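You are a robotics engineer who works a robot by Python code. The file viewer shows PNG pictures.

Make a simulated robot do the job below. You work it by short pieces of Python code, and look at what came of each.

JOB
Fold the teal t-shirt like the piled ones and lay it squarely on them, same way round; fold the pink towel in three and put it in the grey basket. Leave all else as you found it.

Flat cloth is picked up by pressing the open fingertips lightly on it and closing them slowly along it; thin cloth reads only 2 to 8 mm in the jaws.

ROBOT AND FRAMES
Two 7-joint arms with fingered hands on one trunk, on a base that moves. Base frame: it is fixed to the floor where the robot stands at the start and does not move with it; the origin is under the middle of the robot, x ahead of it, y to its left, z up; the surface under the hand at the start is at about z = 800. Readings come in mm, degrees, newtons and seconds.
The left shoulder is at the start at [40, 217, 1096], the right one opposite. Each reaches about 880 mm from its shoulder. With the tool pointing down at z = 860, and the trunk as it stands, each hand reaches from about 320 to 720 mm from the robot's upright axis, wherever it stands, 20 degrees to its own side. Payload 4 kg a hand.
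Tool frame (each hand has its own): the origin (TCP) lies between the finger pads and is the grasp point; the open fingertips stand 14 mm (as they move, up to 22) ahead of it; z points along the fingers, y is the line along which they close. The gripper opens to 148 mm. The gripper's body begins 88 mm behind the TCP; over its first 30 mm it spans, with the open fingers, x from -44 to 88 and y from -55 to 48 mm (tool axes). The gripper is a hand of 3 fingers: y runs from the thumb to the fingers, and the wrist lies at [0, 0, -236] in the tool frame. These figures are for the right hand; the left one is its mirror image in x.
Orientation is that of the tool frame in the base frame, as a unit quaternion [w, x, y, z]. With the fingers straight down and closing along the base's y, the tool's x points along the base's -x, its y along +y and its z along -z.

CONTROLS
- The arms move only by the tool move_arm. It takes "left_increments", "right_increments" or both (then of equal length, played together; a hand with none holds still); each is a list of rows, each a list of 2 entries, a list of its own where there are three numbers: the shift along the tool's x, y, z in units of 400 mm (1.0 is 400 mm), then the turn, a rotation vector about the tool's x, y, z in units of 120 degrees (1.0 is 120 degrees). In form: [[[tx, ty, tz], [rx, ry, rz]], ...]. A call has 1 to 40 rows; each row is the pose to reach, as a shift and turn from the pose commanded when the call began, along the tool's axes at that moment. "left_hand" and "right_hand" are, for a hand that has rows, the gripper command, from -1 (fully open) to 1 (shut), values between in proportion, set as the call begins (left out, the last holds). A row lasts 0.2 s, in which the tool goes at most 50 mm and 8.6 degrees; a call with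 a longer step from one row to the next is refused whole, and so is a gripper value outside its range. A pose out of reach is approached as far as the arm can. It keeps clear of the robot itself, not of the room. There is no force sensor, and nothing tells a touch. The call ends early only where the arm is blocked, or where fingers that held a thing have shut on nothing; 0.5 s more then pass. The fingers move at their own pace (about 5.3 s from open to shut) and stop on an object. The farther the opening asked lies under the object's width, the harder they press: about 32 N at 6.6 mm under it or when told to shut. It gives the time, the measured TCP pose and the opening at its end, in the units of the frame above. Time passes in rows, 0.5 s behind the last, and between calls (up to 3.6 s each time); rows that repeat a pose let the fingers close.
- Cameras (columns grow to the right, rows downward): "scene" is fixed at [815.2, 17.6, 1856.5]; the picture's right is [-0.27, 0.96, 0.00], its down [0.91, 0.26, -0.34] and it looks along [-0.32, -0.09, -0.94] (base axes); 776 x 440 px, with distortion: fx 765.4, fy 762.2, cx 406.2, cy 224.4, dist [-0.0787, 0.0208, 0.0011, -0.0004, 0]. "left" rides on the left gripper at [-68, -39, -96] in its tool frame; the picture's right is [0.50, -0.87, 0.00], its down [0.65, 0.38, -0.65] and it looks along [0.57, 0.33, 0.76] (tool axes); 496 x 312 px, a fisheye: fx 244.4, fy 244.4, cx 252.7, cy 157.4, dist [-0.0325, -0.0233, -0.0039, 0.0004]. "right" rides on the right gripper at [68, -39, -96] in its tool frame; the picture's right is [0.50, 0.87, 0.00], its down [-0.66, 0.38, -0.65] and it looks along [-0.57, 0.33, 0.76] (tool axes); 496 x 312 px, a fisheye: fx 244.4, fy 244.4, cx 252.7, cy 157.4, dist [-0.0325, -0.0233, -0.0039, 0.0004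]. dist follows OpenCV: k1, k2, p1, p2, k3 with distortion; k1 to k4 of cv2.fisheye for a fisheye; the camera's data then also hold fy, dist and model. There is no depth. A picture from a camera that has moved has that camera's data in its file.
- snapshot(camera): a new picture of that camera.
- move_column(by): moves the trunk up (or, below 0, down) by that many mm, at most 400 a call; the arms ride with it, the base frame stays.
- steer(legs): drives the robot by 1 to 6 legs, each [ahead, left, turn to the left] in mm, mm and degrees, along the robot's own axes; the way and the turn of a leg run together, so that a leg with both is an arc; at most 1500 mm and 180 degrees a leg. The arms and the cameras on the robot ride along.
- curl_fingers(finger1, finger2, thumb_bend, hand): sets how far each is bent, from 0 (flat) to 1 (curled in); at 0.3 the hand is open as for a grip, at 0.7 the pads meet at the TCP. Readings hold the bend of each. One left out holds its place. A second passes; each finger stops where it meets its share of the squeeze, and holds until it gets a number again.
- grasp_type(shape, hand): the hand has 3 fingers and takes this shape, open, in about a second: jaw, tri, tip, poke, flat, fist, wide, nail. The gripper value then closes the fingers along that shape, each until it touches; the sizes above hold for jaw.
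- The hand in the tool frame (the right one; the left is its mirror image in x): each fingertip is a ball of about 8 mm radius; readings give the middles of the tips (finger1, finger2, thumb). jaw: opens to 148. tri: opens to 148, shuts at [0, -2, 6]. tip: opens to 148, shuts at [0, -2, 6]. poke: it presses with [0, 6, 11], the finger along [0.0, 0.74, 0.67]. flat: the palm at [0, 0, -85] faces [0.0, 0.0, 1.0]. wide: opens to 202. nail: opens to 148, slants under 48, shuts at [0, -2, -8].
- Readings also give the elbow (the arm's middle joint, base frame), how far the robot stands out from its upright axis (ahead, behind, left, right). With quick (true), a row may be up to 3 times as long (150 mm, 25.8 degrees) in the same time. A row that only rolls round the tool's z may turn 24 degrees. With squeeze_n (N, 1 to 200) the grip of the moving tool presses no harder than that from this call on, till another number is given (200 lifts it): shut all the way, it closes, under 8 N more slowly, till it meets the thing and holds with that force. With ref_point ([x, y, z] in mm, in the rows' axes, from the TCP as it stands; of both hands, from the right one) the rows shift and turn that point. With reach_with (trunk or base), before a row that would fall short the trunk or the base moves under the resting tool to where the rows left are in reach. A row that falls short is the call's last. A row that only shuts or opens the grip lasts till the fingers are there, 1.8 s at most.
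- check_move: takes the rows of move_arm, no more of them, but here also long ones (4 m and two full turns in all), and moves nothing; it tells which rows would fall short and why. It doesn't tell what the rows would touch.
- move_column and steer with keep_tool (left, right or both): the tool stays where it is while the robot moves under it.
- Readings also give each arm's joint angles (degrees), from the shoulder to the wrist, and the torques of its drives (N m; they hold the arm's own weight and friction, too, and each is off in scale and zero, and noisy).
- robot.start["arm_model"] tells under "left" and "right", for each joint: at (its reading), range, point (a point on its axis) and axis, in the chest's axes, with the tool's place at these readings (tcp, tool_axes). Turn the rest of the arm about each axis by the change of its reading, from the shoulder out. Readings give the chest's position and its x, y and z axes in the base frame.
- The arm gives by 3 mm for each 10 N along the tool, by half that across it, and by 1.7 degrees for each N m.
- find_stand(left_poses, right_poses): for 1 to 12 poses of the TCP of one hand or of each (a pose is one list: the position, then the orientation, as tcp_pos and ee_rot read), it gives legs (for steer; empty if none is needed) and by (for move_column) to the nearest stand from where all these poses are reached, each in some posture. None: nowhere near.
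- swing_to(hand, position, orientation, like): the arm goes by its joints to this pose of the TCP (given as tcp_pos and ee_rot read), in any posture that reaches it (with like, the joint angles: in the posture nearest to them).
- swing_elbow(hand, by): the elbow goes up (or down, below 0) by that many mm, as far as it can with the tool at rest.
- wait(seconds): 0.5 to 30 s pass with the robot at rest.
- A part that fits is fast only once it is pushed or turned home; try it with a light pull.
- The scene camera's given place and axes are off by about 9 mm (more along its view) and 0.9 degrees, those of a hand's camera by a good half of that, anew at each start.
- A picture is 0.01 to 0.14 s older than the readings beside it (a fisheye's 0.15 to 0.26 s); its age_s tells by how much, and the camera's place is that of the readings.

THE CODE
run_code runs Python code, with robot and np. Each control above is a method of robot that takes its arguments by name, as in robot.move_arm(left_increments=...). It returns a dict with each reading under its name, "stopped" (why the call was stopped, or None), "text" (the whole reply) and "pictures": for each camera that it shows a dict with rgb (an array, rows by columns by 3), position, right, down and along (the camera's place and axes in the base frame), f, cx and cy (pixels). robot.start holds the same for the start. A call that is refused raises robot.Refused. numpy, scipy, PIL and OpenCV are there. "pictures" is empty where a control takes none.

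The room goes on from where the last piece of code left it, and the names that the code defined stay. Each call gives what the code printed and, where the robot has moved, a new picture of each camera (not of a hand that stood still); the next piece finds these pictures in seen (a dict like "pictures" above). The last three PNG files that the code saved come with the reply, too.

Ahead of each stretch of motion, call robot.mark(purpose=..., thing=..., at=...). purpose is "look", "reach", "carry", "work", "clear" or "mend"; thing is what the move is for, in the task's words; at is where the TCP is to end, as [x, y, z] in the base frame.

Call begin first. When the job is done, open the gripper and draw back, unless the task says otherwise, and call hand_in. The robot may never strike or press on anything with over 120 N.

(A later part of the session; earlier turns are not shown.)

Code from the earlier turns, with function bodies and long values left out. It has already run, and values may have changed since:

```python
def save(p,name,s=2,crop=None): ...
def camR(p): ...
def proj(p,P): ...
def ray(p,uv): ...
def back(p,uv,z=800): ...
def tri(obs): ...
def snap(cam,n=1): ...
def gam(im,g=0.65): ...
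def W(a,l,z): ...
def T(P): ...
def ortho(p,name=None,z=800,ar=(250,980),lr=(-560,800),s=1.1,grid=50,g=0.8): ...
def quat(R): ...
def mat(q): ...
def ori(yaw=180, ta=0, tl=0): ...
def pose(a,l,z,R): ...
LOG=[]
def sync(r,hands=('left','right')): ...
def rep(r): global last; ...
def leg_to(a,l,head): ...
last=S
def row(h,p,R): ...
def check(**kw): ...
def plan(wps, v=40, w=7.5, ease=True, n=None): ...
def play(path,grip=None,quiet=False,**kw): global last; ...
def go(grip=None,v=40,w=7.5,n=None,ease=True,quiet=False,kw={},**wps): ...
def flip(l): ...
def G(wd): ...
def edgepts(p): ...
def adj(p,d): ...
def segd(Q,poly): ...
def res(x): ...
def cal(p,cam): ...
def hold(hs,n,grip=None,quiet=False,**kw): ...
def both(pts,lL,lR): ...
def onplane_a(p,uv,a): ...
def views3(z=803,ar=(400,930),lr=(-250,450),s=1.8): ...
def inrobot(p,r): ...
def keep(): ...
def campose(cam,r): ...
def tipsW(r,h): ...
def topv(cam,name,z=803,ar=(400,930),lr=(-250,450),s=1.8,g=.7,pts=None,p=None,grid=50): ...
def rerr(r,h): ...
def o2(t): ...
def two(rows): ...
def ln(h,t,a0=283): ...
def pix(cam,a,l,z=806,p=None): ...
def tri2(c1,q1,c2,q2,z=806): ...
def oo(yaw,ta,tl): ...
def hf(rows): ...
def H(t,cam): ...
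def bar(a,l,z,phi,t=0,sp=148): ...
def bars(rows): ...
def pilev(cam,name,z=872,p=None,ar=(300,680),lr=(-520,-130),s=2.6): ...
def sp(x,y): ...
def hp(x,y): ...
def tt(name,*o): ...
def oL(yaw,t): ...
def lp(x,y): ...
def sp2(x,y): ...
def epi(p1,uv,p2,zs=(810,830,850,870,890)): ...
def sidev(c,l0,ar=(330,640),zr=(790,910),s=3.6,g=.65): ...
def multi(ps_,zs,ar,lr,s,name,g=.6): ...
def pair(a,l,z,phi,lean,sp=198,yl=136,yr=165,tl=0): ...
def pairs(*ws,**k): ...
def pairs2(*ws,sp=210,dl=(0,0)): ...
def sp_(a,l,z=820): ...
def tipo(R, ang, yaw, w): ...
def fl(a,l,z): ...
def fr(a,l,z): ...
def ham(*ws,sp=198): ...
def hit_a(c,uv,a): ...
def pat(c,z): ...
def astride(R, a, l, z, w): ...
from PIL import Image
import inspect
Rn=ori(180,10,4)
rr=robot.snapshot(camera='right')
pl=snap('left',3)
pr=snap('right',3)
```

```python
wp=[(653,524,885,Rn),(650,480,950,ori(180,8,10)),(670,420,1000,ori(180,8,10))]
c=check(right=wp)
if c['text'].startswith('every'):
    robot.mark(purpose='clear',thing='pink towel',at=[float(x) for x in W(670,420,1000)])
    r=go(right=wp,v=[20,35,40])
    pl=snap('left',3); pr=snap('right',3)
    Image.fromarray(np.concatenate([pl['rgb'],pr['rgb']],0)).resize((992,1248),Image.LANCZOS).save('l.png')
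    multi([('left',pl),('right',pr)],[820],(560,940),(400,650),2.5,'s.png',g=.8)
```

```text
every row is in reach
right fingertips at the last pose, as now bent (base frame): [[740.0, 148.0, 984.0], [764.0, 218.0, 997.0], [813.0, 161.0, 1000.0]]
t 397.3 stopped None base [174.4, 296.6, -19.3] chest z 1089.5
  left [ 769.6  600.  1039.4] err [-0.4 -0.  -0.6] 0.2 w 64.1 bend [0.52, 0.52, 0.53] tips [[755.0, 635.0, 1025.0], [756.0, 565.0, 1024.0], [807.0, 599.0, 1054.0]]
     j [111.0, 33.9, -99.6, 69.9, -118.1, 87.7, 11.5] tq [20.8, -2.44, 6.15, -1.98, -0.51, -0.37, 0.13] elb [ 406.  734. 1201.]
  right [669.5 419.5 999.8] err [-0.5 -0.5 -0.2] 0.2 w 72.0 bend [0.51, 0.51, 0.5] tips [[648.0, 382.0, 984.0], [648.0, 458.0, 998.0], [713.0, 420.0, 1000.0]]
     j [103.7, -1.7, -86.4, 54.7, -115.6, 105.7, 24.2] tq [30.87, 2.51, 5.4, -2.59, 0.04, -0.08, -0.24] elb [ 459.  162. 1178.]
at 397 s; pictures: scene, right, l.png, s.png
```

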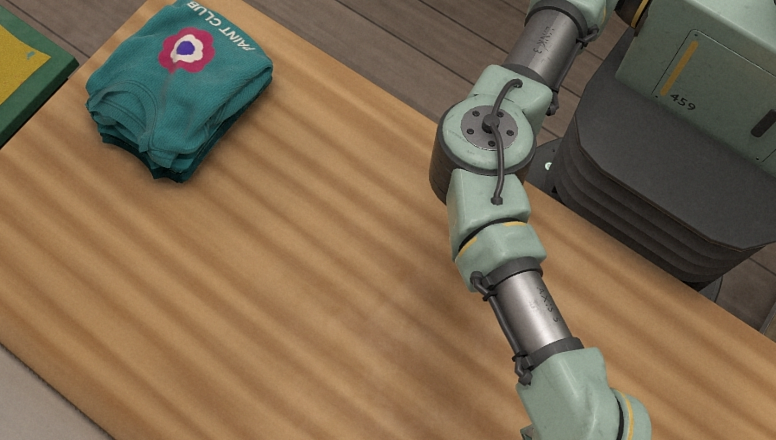

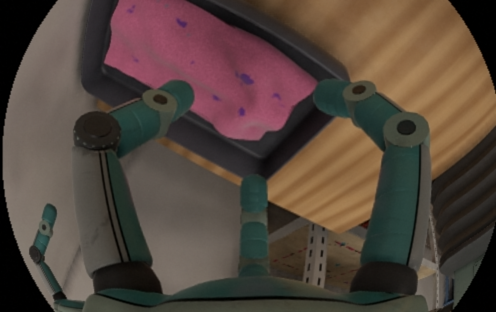

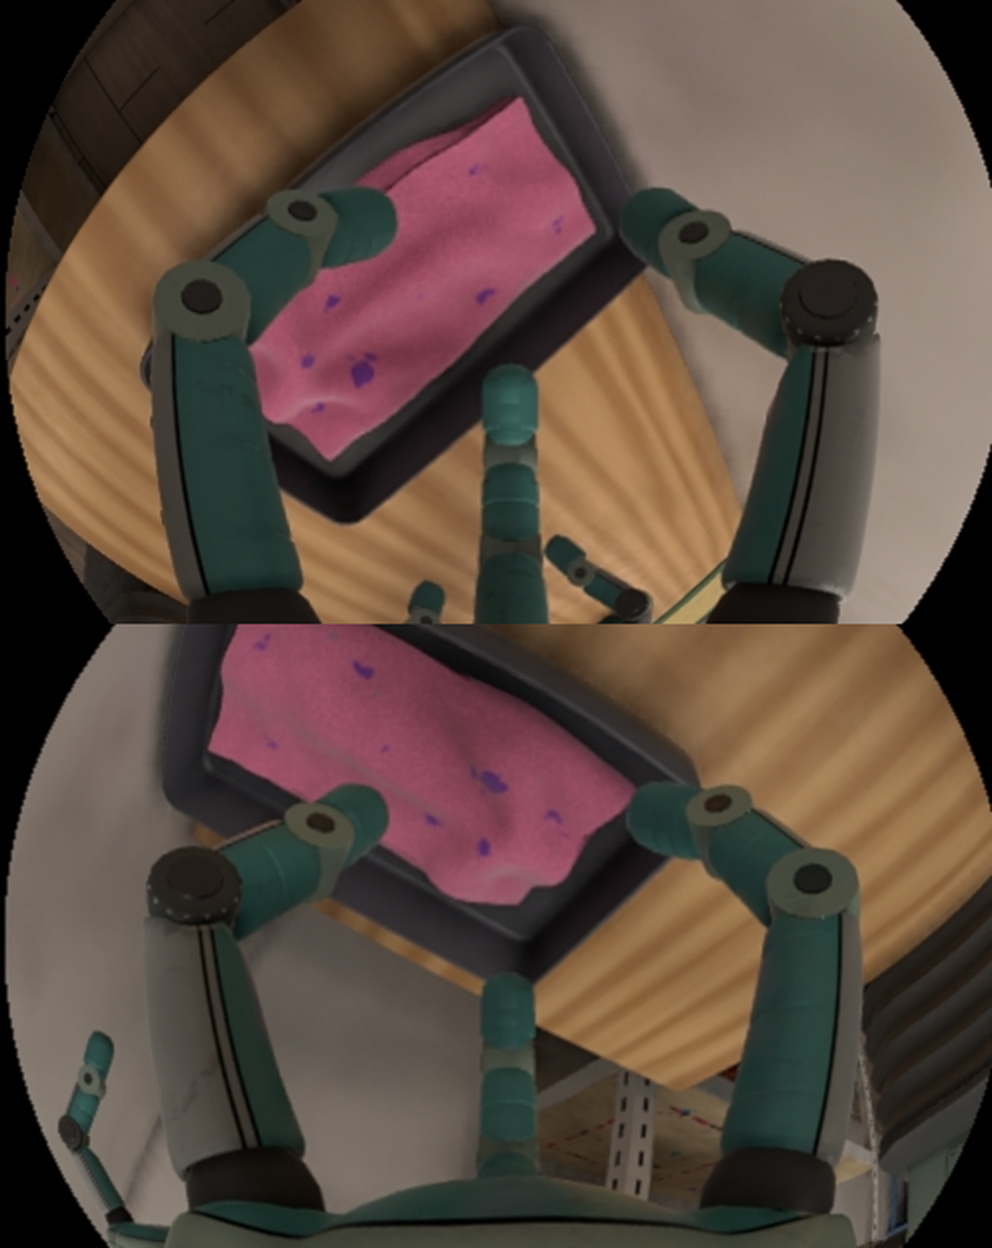

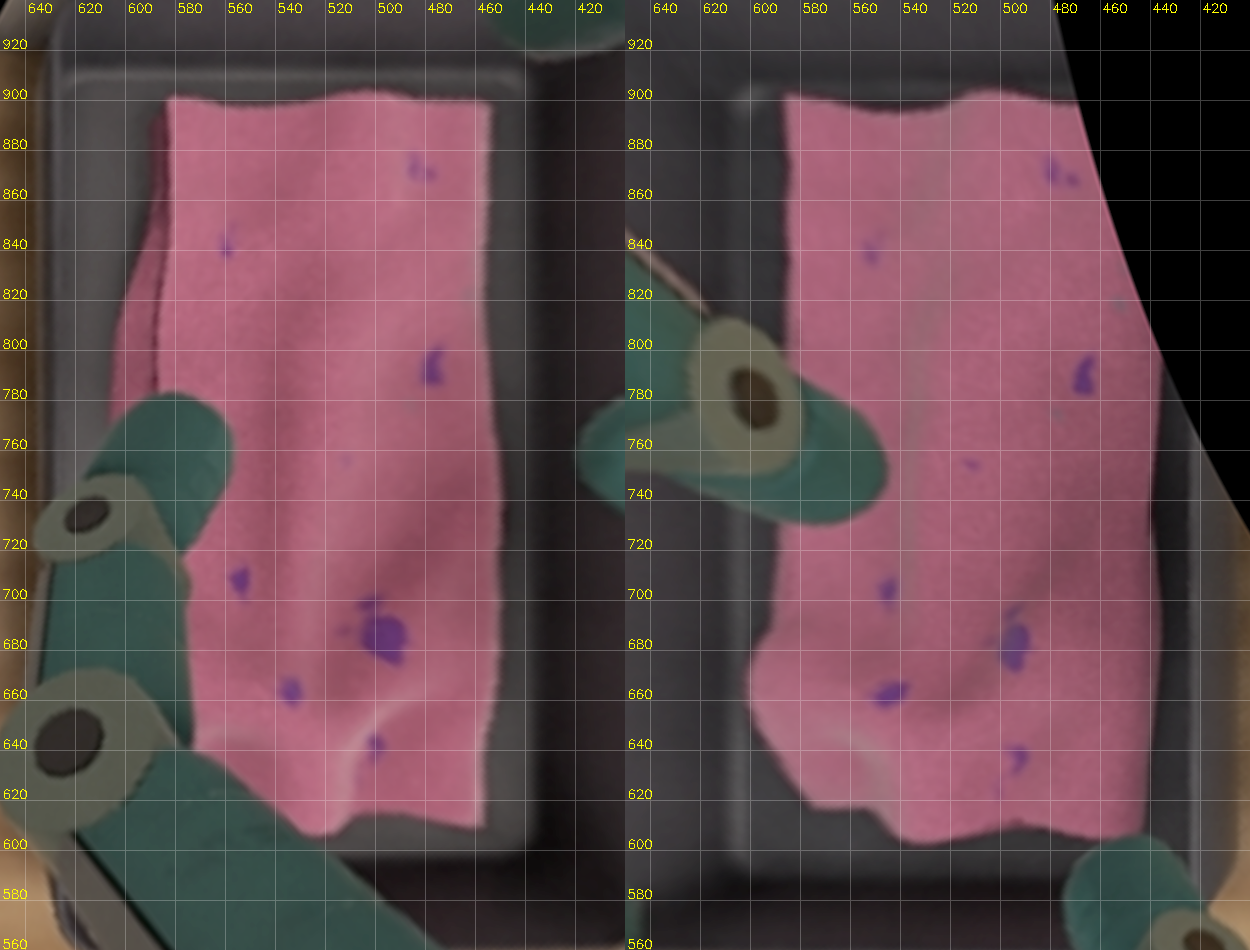

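```python
leg=leg_to(-10,250,-19.3); print(leg)
robot.mark(purpose='clear',thing='pink towel',at=[float(x) for x in W(693,512,1040)])
r=robot.steer(legs=[leg]); print(r['stopped']); rep(r); sync(r)
pl=snap('left',3); pr=snap('right',3)
Image.fromarray(np.concatenate([pl['rgb'],pr['rgb']],0)).resize((992,1248),Image.LANCZOS).save('l.png')
multi([('left',pl),('right',pr)],[820],(560,940),(400,650),2.5,'s.png',g=.8)
```

```text
[-76.56831707737325, -87.57307232877196, 0.0]
None
t 399.3 stopped None base [70.8, 239.3, -19.6] chest z 1089.5
  left [ 694.   510.6 1038.6] err [-76.  -89.4  -1.4] 0.2 w 64.1 bend [0.52, 0.52, 0.53] tips [[680.0, 545.0, 1024.0], [680.0, 476.0, 1023.0], [732.0, 510.0, 1053.0]]
     j [111.0, 33.8, -99.6, 69.7, -118.0, 87.7, 11.4] tq [21.67, -2.71, 6.07, -1.91, -0.64, -0.35, 0.1] elb [ 330.  644. 1200.]
  right [593.3 330.3 999. ] err [-76.7 -89.7  -1. ] 0.3 w 72.0 bend [0.51, 0.51, 0.5] tips [[572.0, 293.0, 983.0], [572.0, 369.0, 997.0], [637.0, 331.0, 999.0]]
     j [103.7, -1.8, -86.5, 54.6, -115.6, 105.8, 24.2] tq [30.38, 3.08, 6.02, -2.11, -0.16, -0.14, -0.19] elb [ 382.   73. 1178.]
at 399 s; pictures: scene, right, left, l.png, s.png
```

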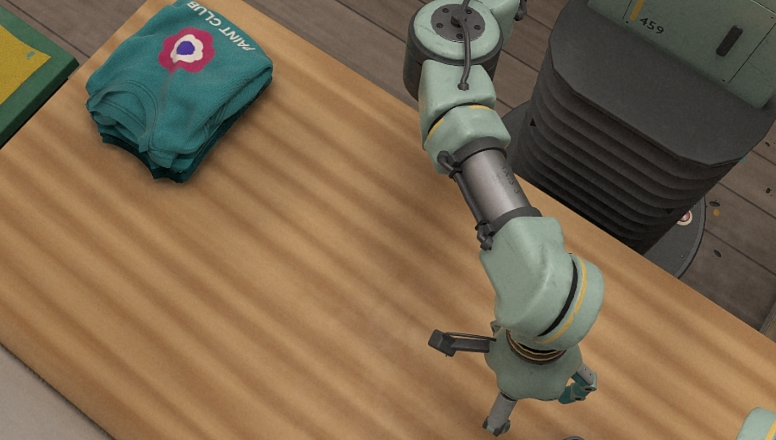

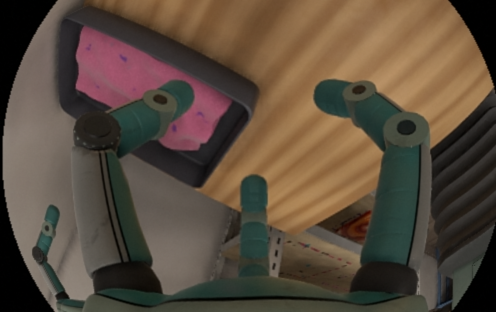

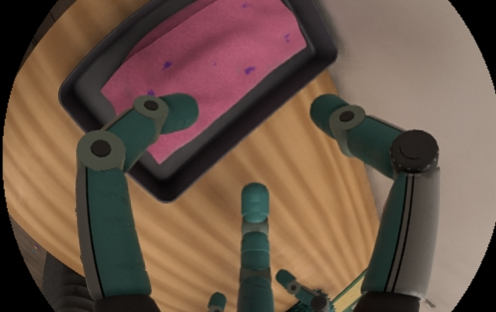

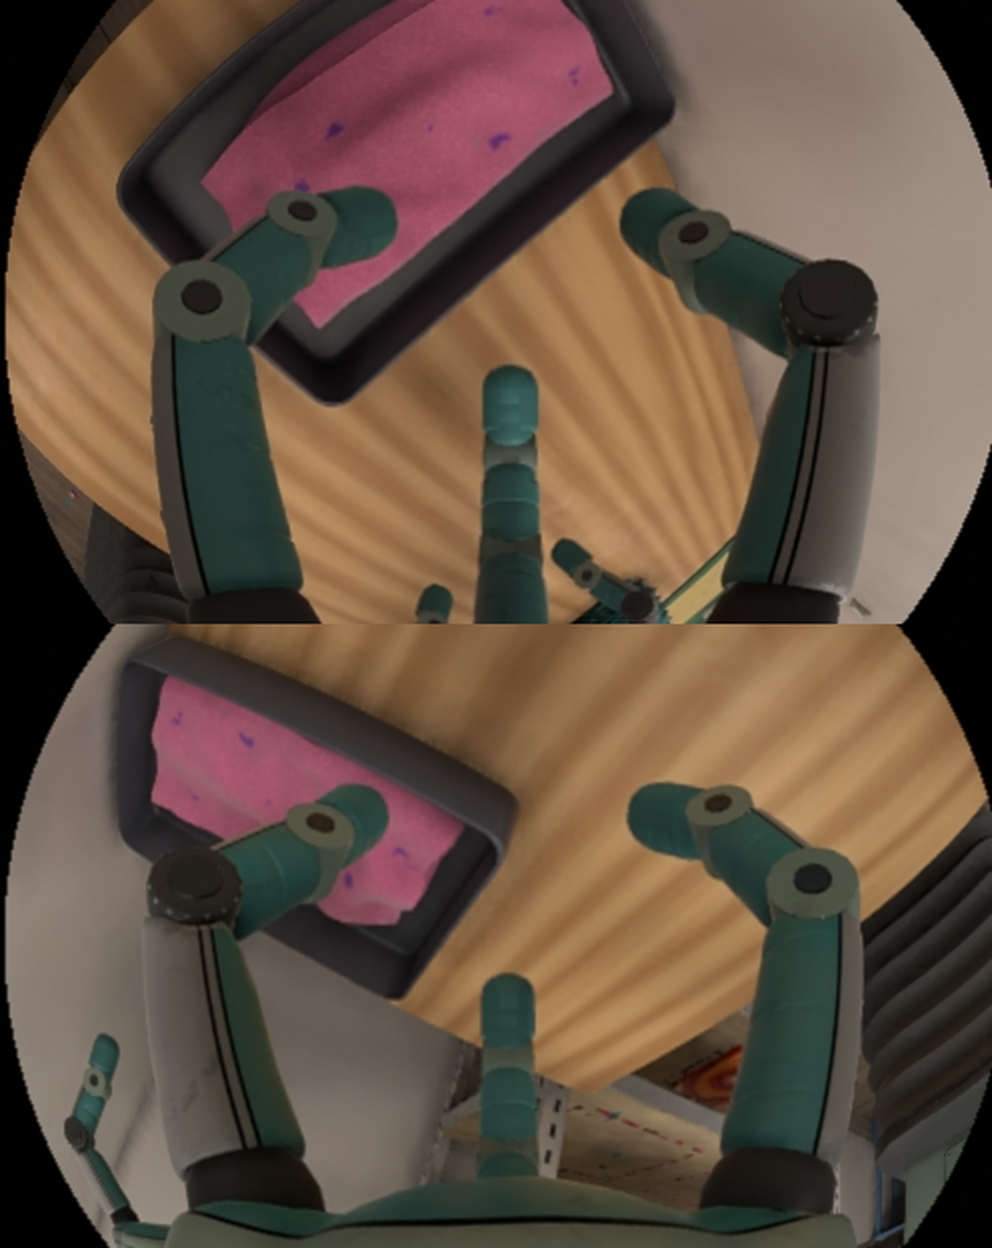

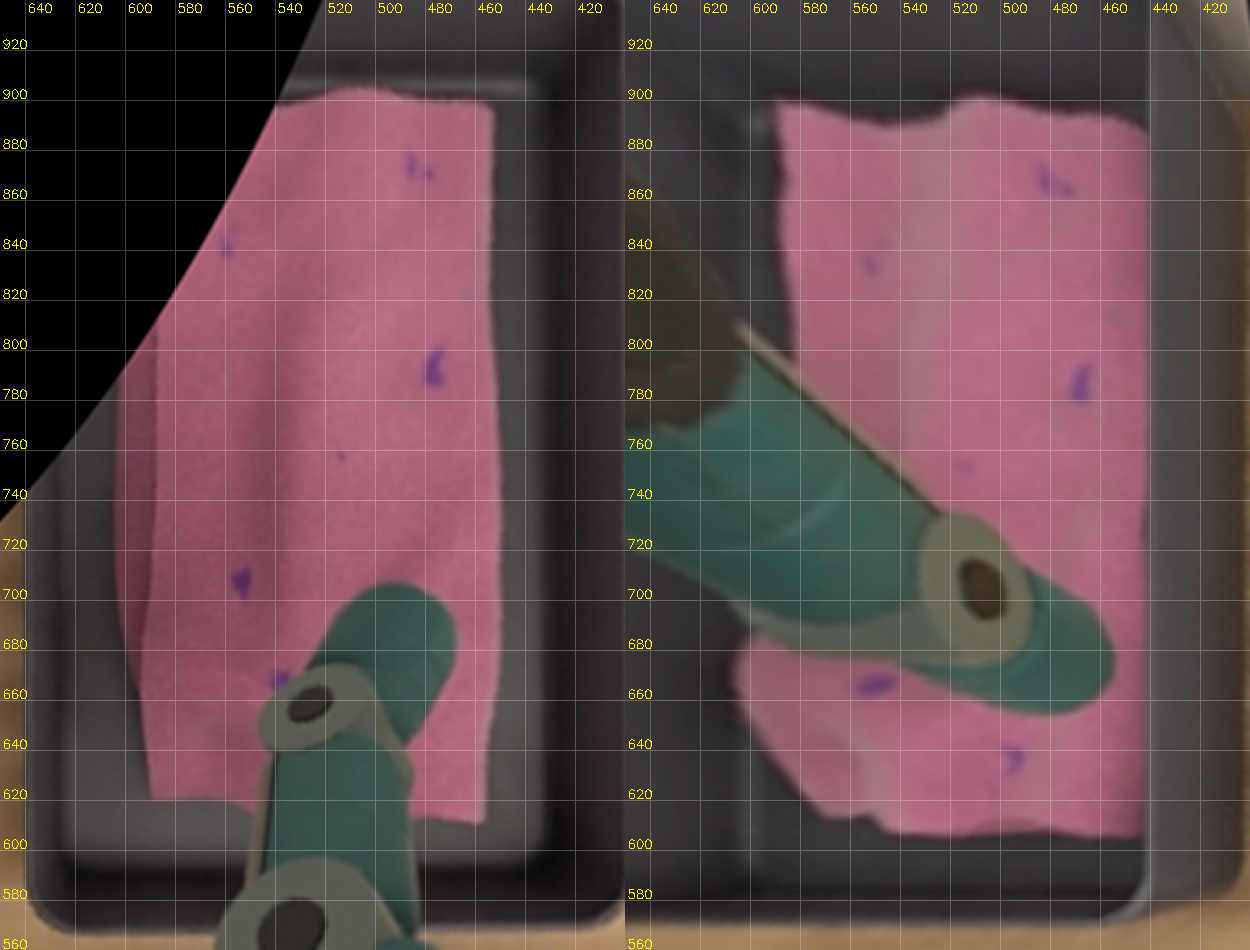

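```python
wl=[(600,490,1040,ori(180,20,0))]; wr=[(520,250,1020,ori(180,8,5))]
c=check(left=wl,right=wr)
if c['text'].startswith('every'):
    robot.mark(purpose='clear',thing='pink towel',at=[float(x) for x in W(600,490,1040)])
    r=go(left=wl,right=wr,grip=-1,n=10)
    pl=snap('left',3); pr=snap('right',3); ps=snap('scene',3)
    Image.fromarray(np.concatenate([pl['rgb'],pr['rgb']],0)).resize((992,1248),Image.LANCZOS).save('l.png')
    s0=robot.start['pictures']['scene']['rgb']
    Image.fromarray(np.concatenate([s0,ps['rgb']],0)).resize((1164,1320),Image.LANCZOS).save('s.png')
```

```text
every row is in reach
left fingertips at the last pose, as now bent (base frame): [[722.0, 303.0, 1027.0], [700.0, 236.0, 1028.0], [765.0, 251.0, 1048.0]]
right fingertips at the last pose, as now bent (base frame): [[541.0, 35.0, 1008.0], [566.0, 107.0, 1015.0], [615.0, 49.0, 1020.0]]
t 401.9 stopped None base [70.9, 239.3, -19.6] chest z 1089.5
  left [ 599.2  489.5 1040.3] err [-0.8 -0.5  0.3] 0.2 w 147.6 bend [0.3, 0.3, 0.3] tips [[563.0, 561.0, 1021.0], [563.0, 418.0, 1021.0], [679.0, 490.0, 1063.0]]
     j [116.8, 38.5, -101.5, 86.2, -115.2, 99.8, 16.5] tq [18.22, -3.25, 6.42, -2.9, -0.43, -0.32, 0.1] elb [ 304.  669. 1222.]
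  right [ 519.4  249.2 1020.3] err [-0.6 -0.8  0.3] 0.1 w 146.9 bend [0.3, 0.3, 0.31] tips [[480.0, 180.0, 1002.0], [480.0, 321.0, 1015.0], [601.0, 249.0, 1027.0]]
     j [108.1, 13.7, -86.7, 84.9, -115.8, 111.5, 35.9] tq [27.69, 0.99, 6.98, -3.58, -0.1, 0.02, -0.2] elb [ 371.  -26. 1204.]
at 402 s; pictures: scene, right, left, l.png, s.png
```

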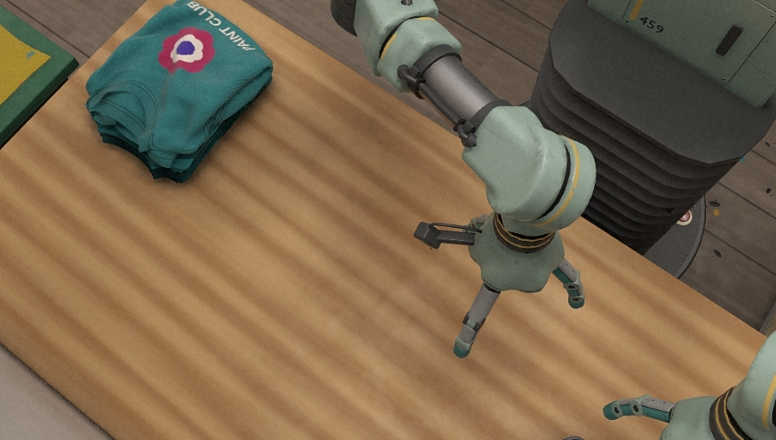

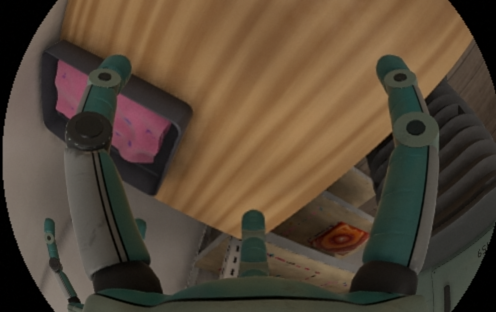

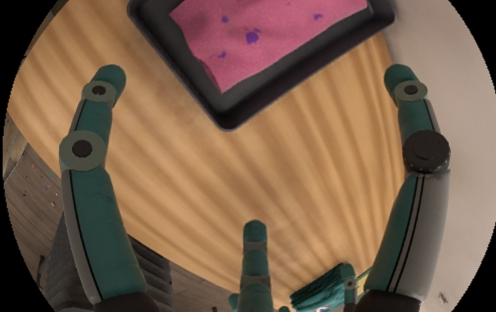

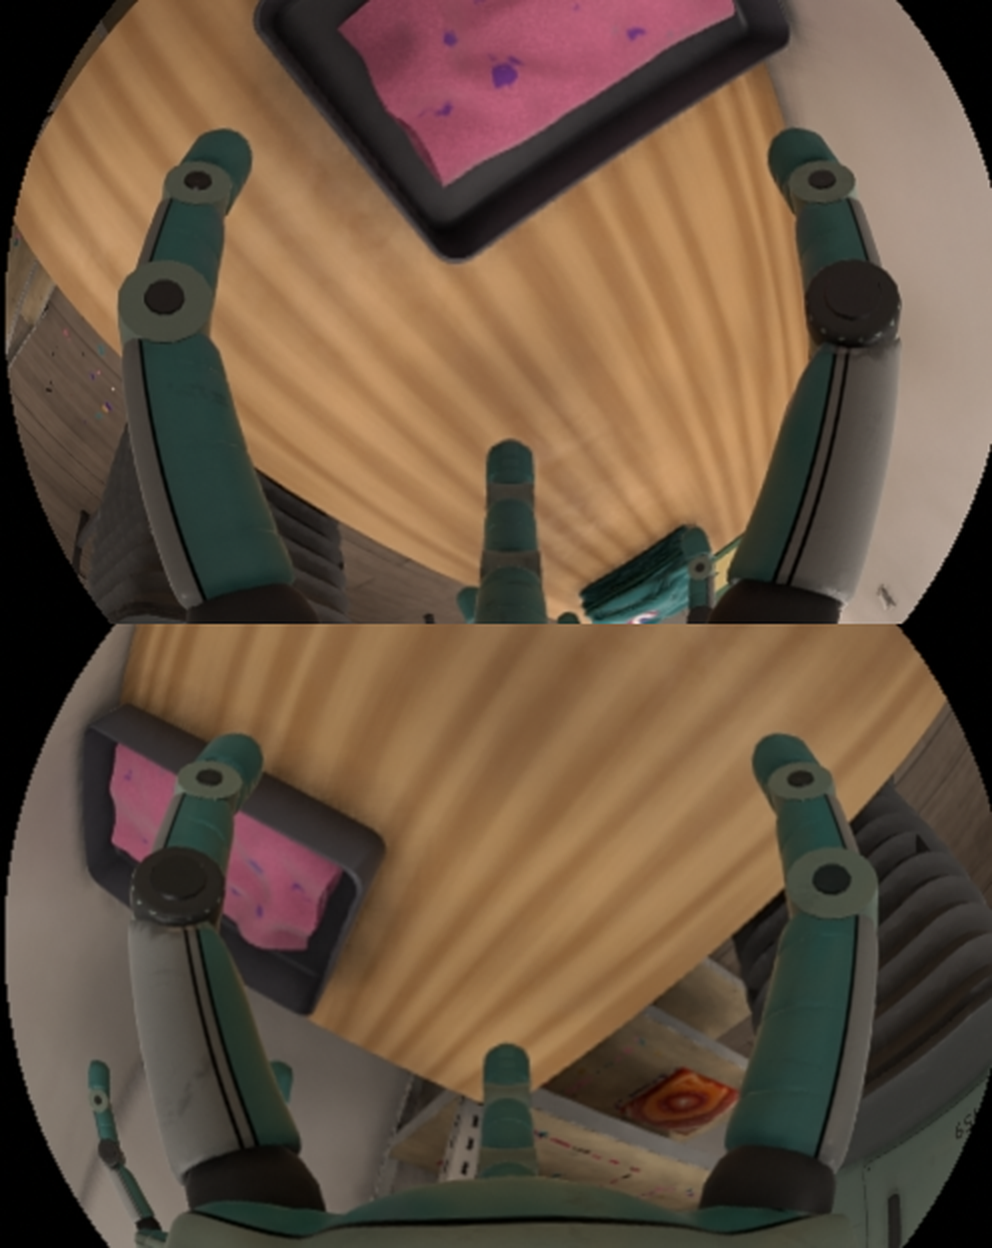

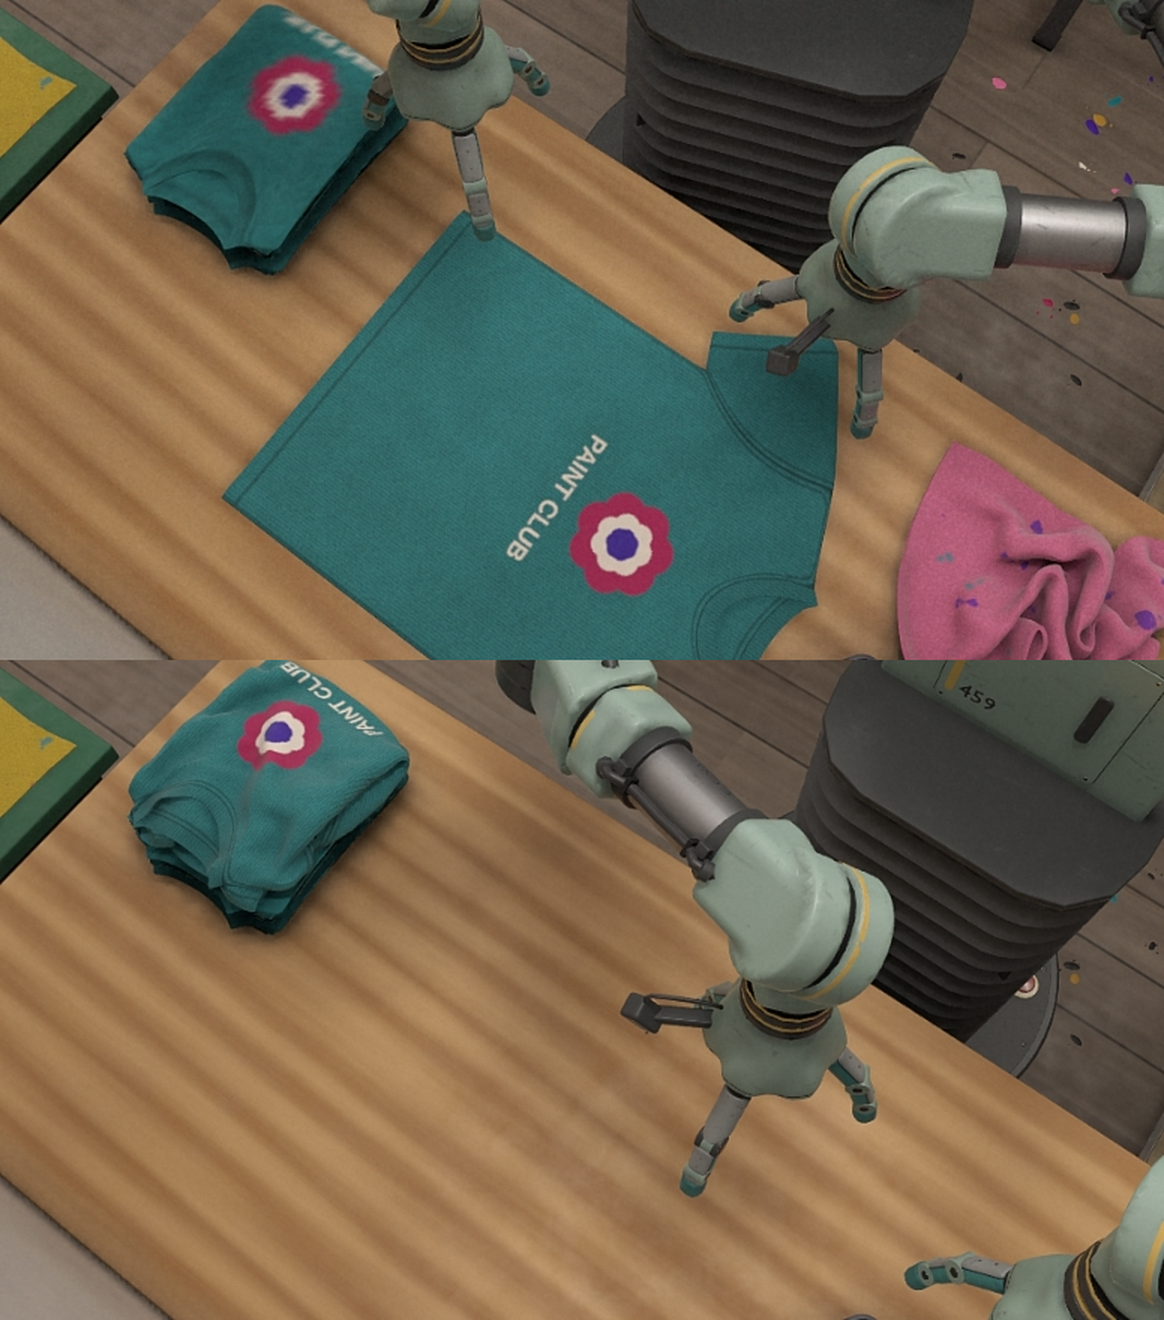

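Request:
hand_in()

```text
Handed in.
```

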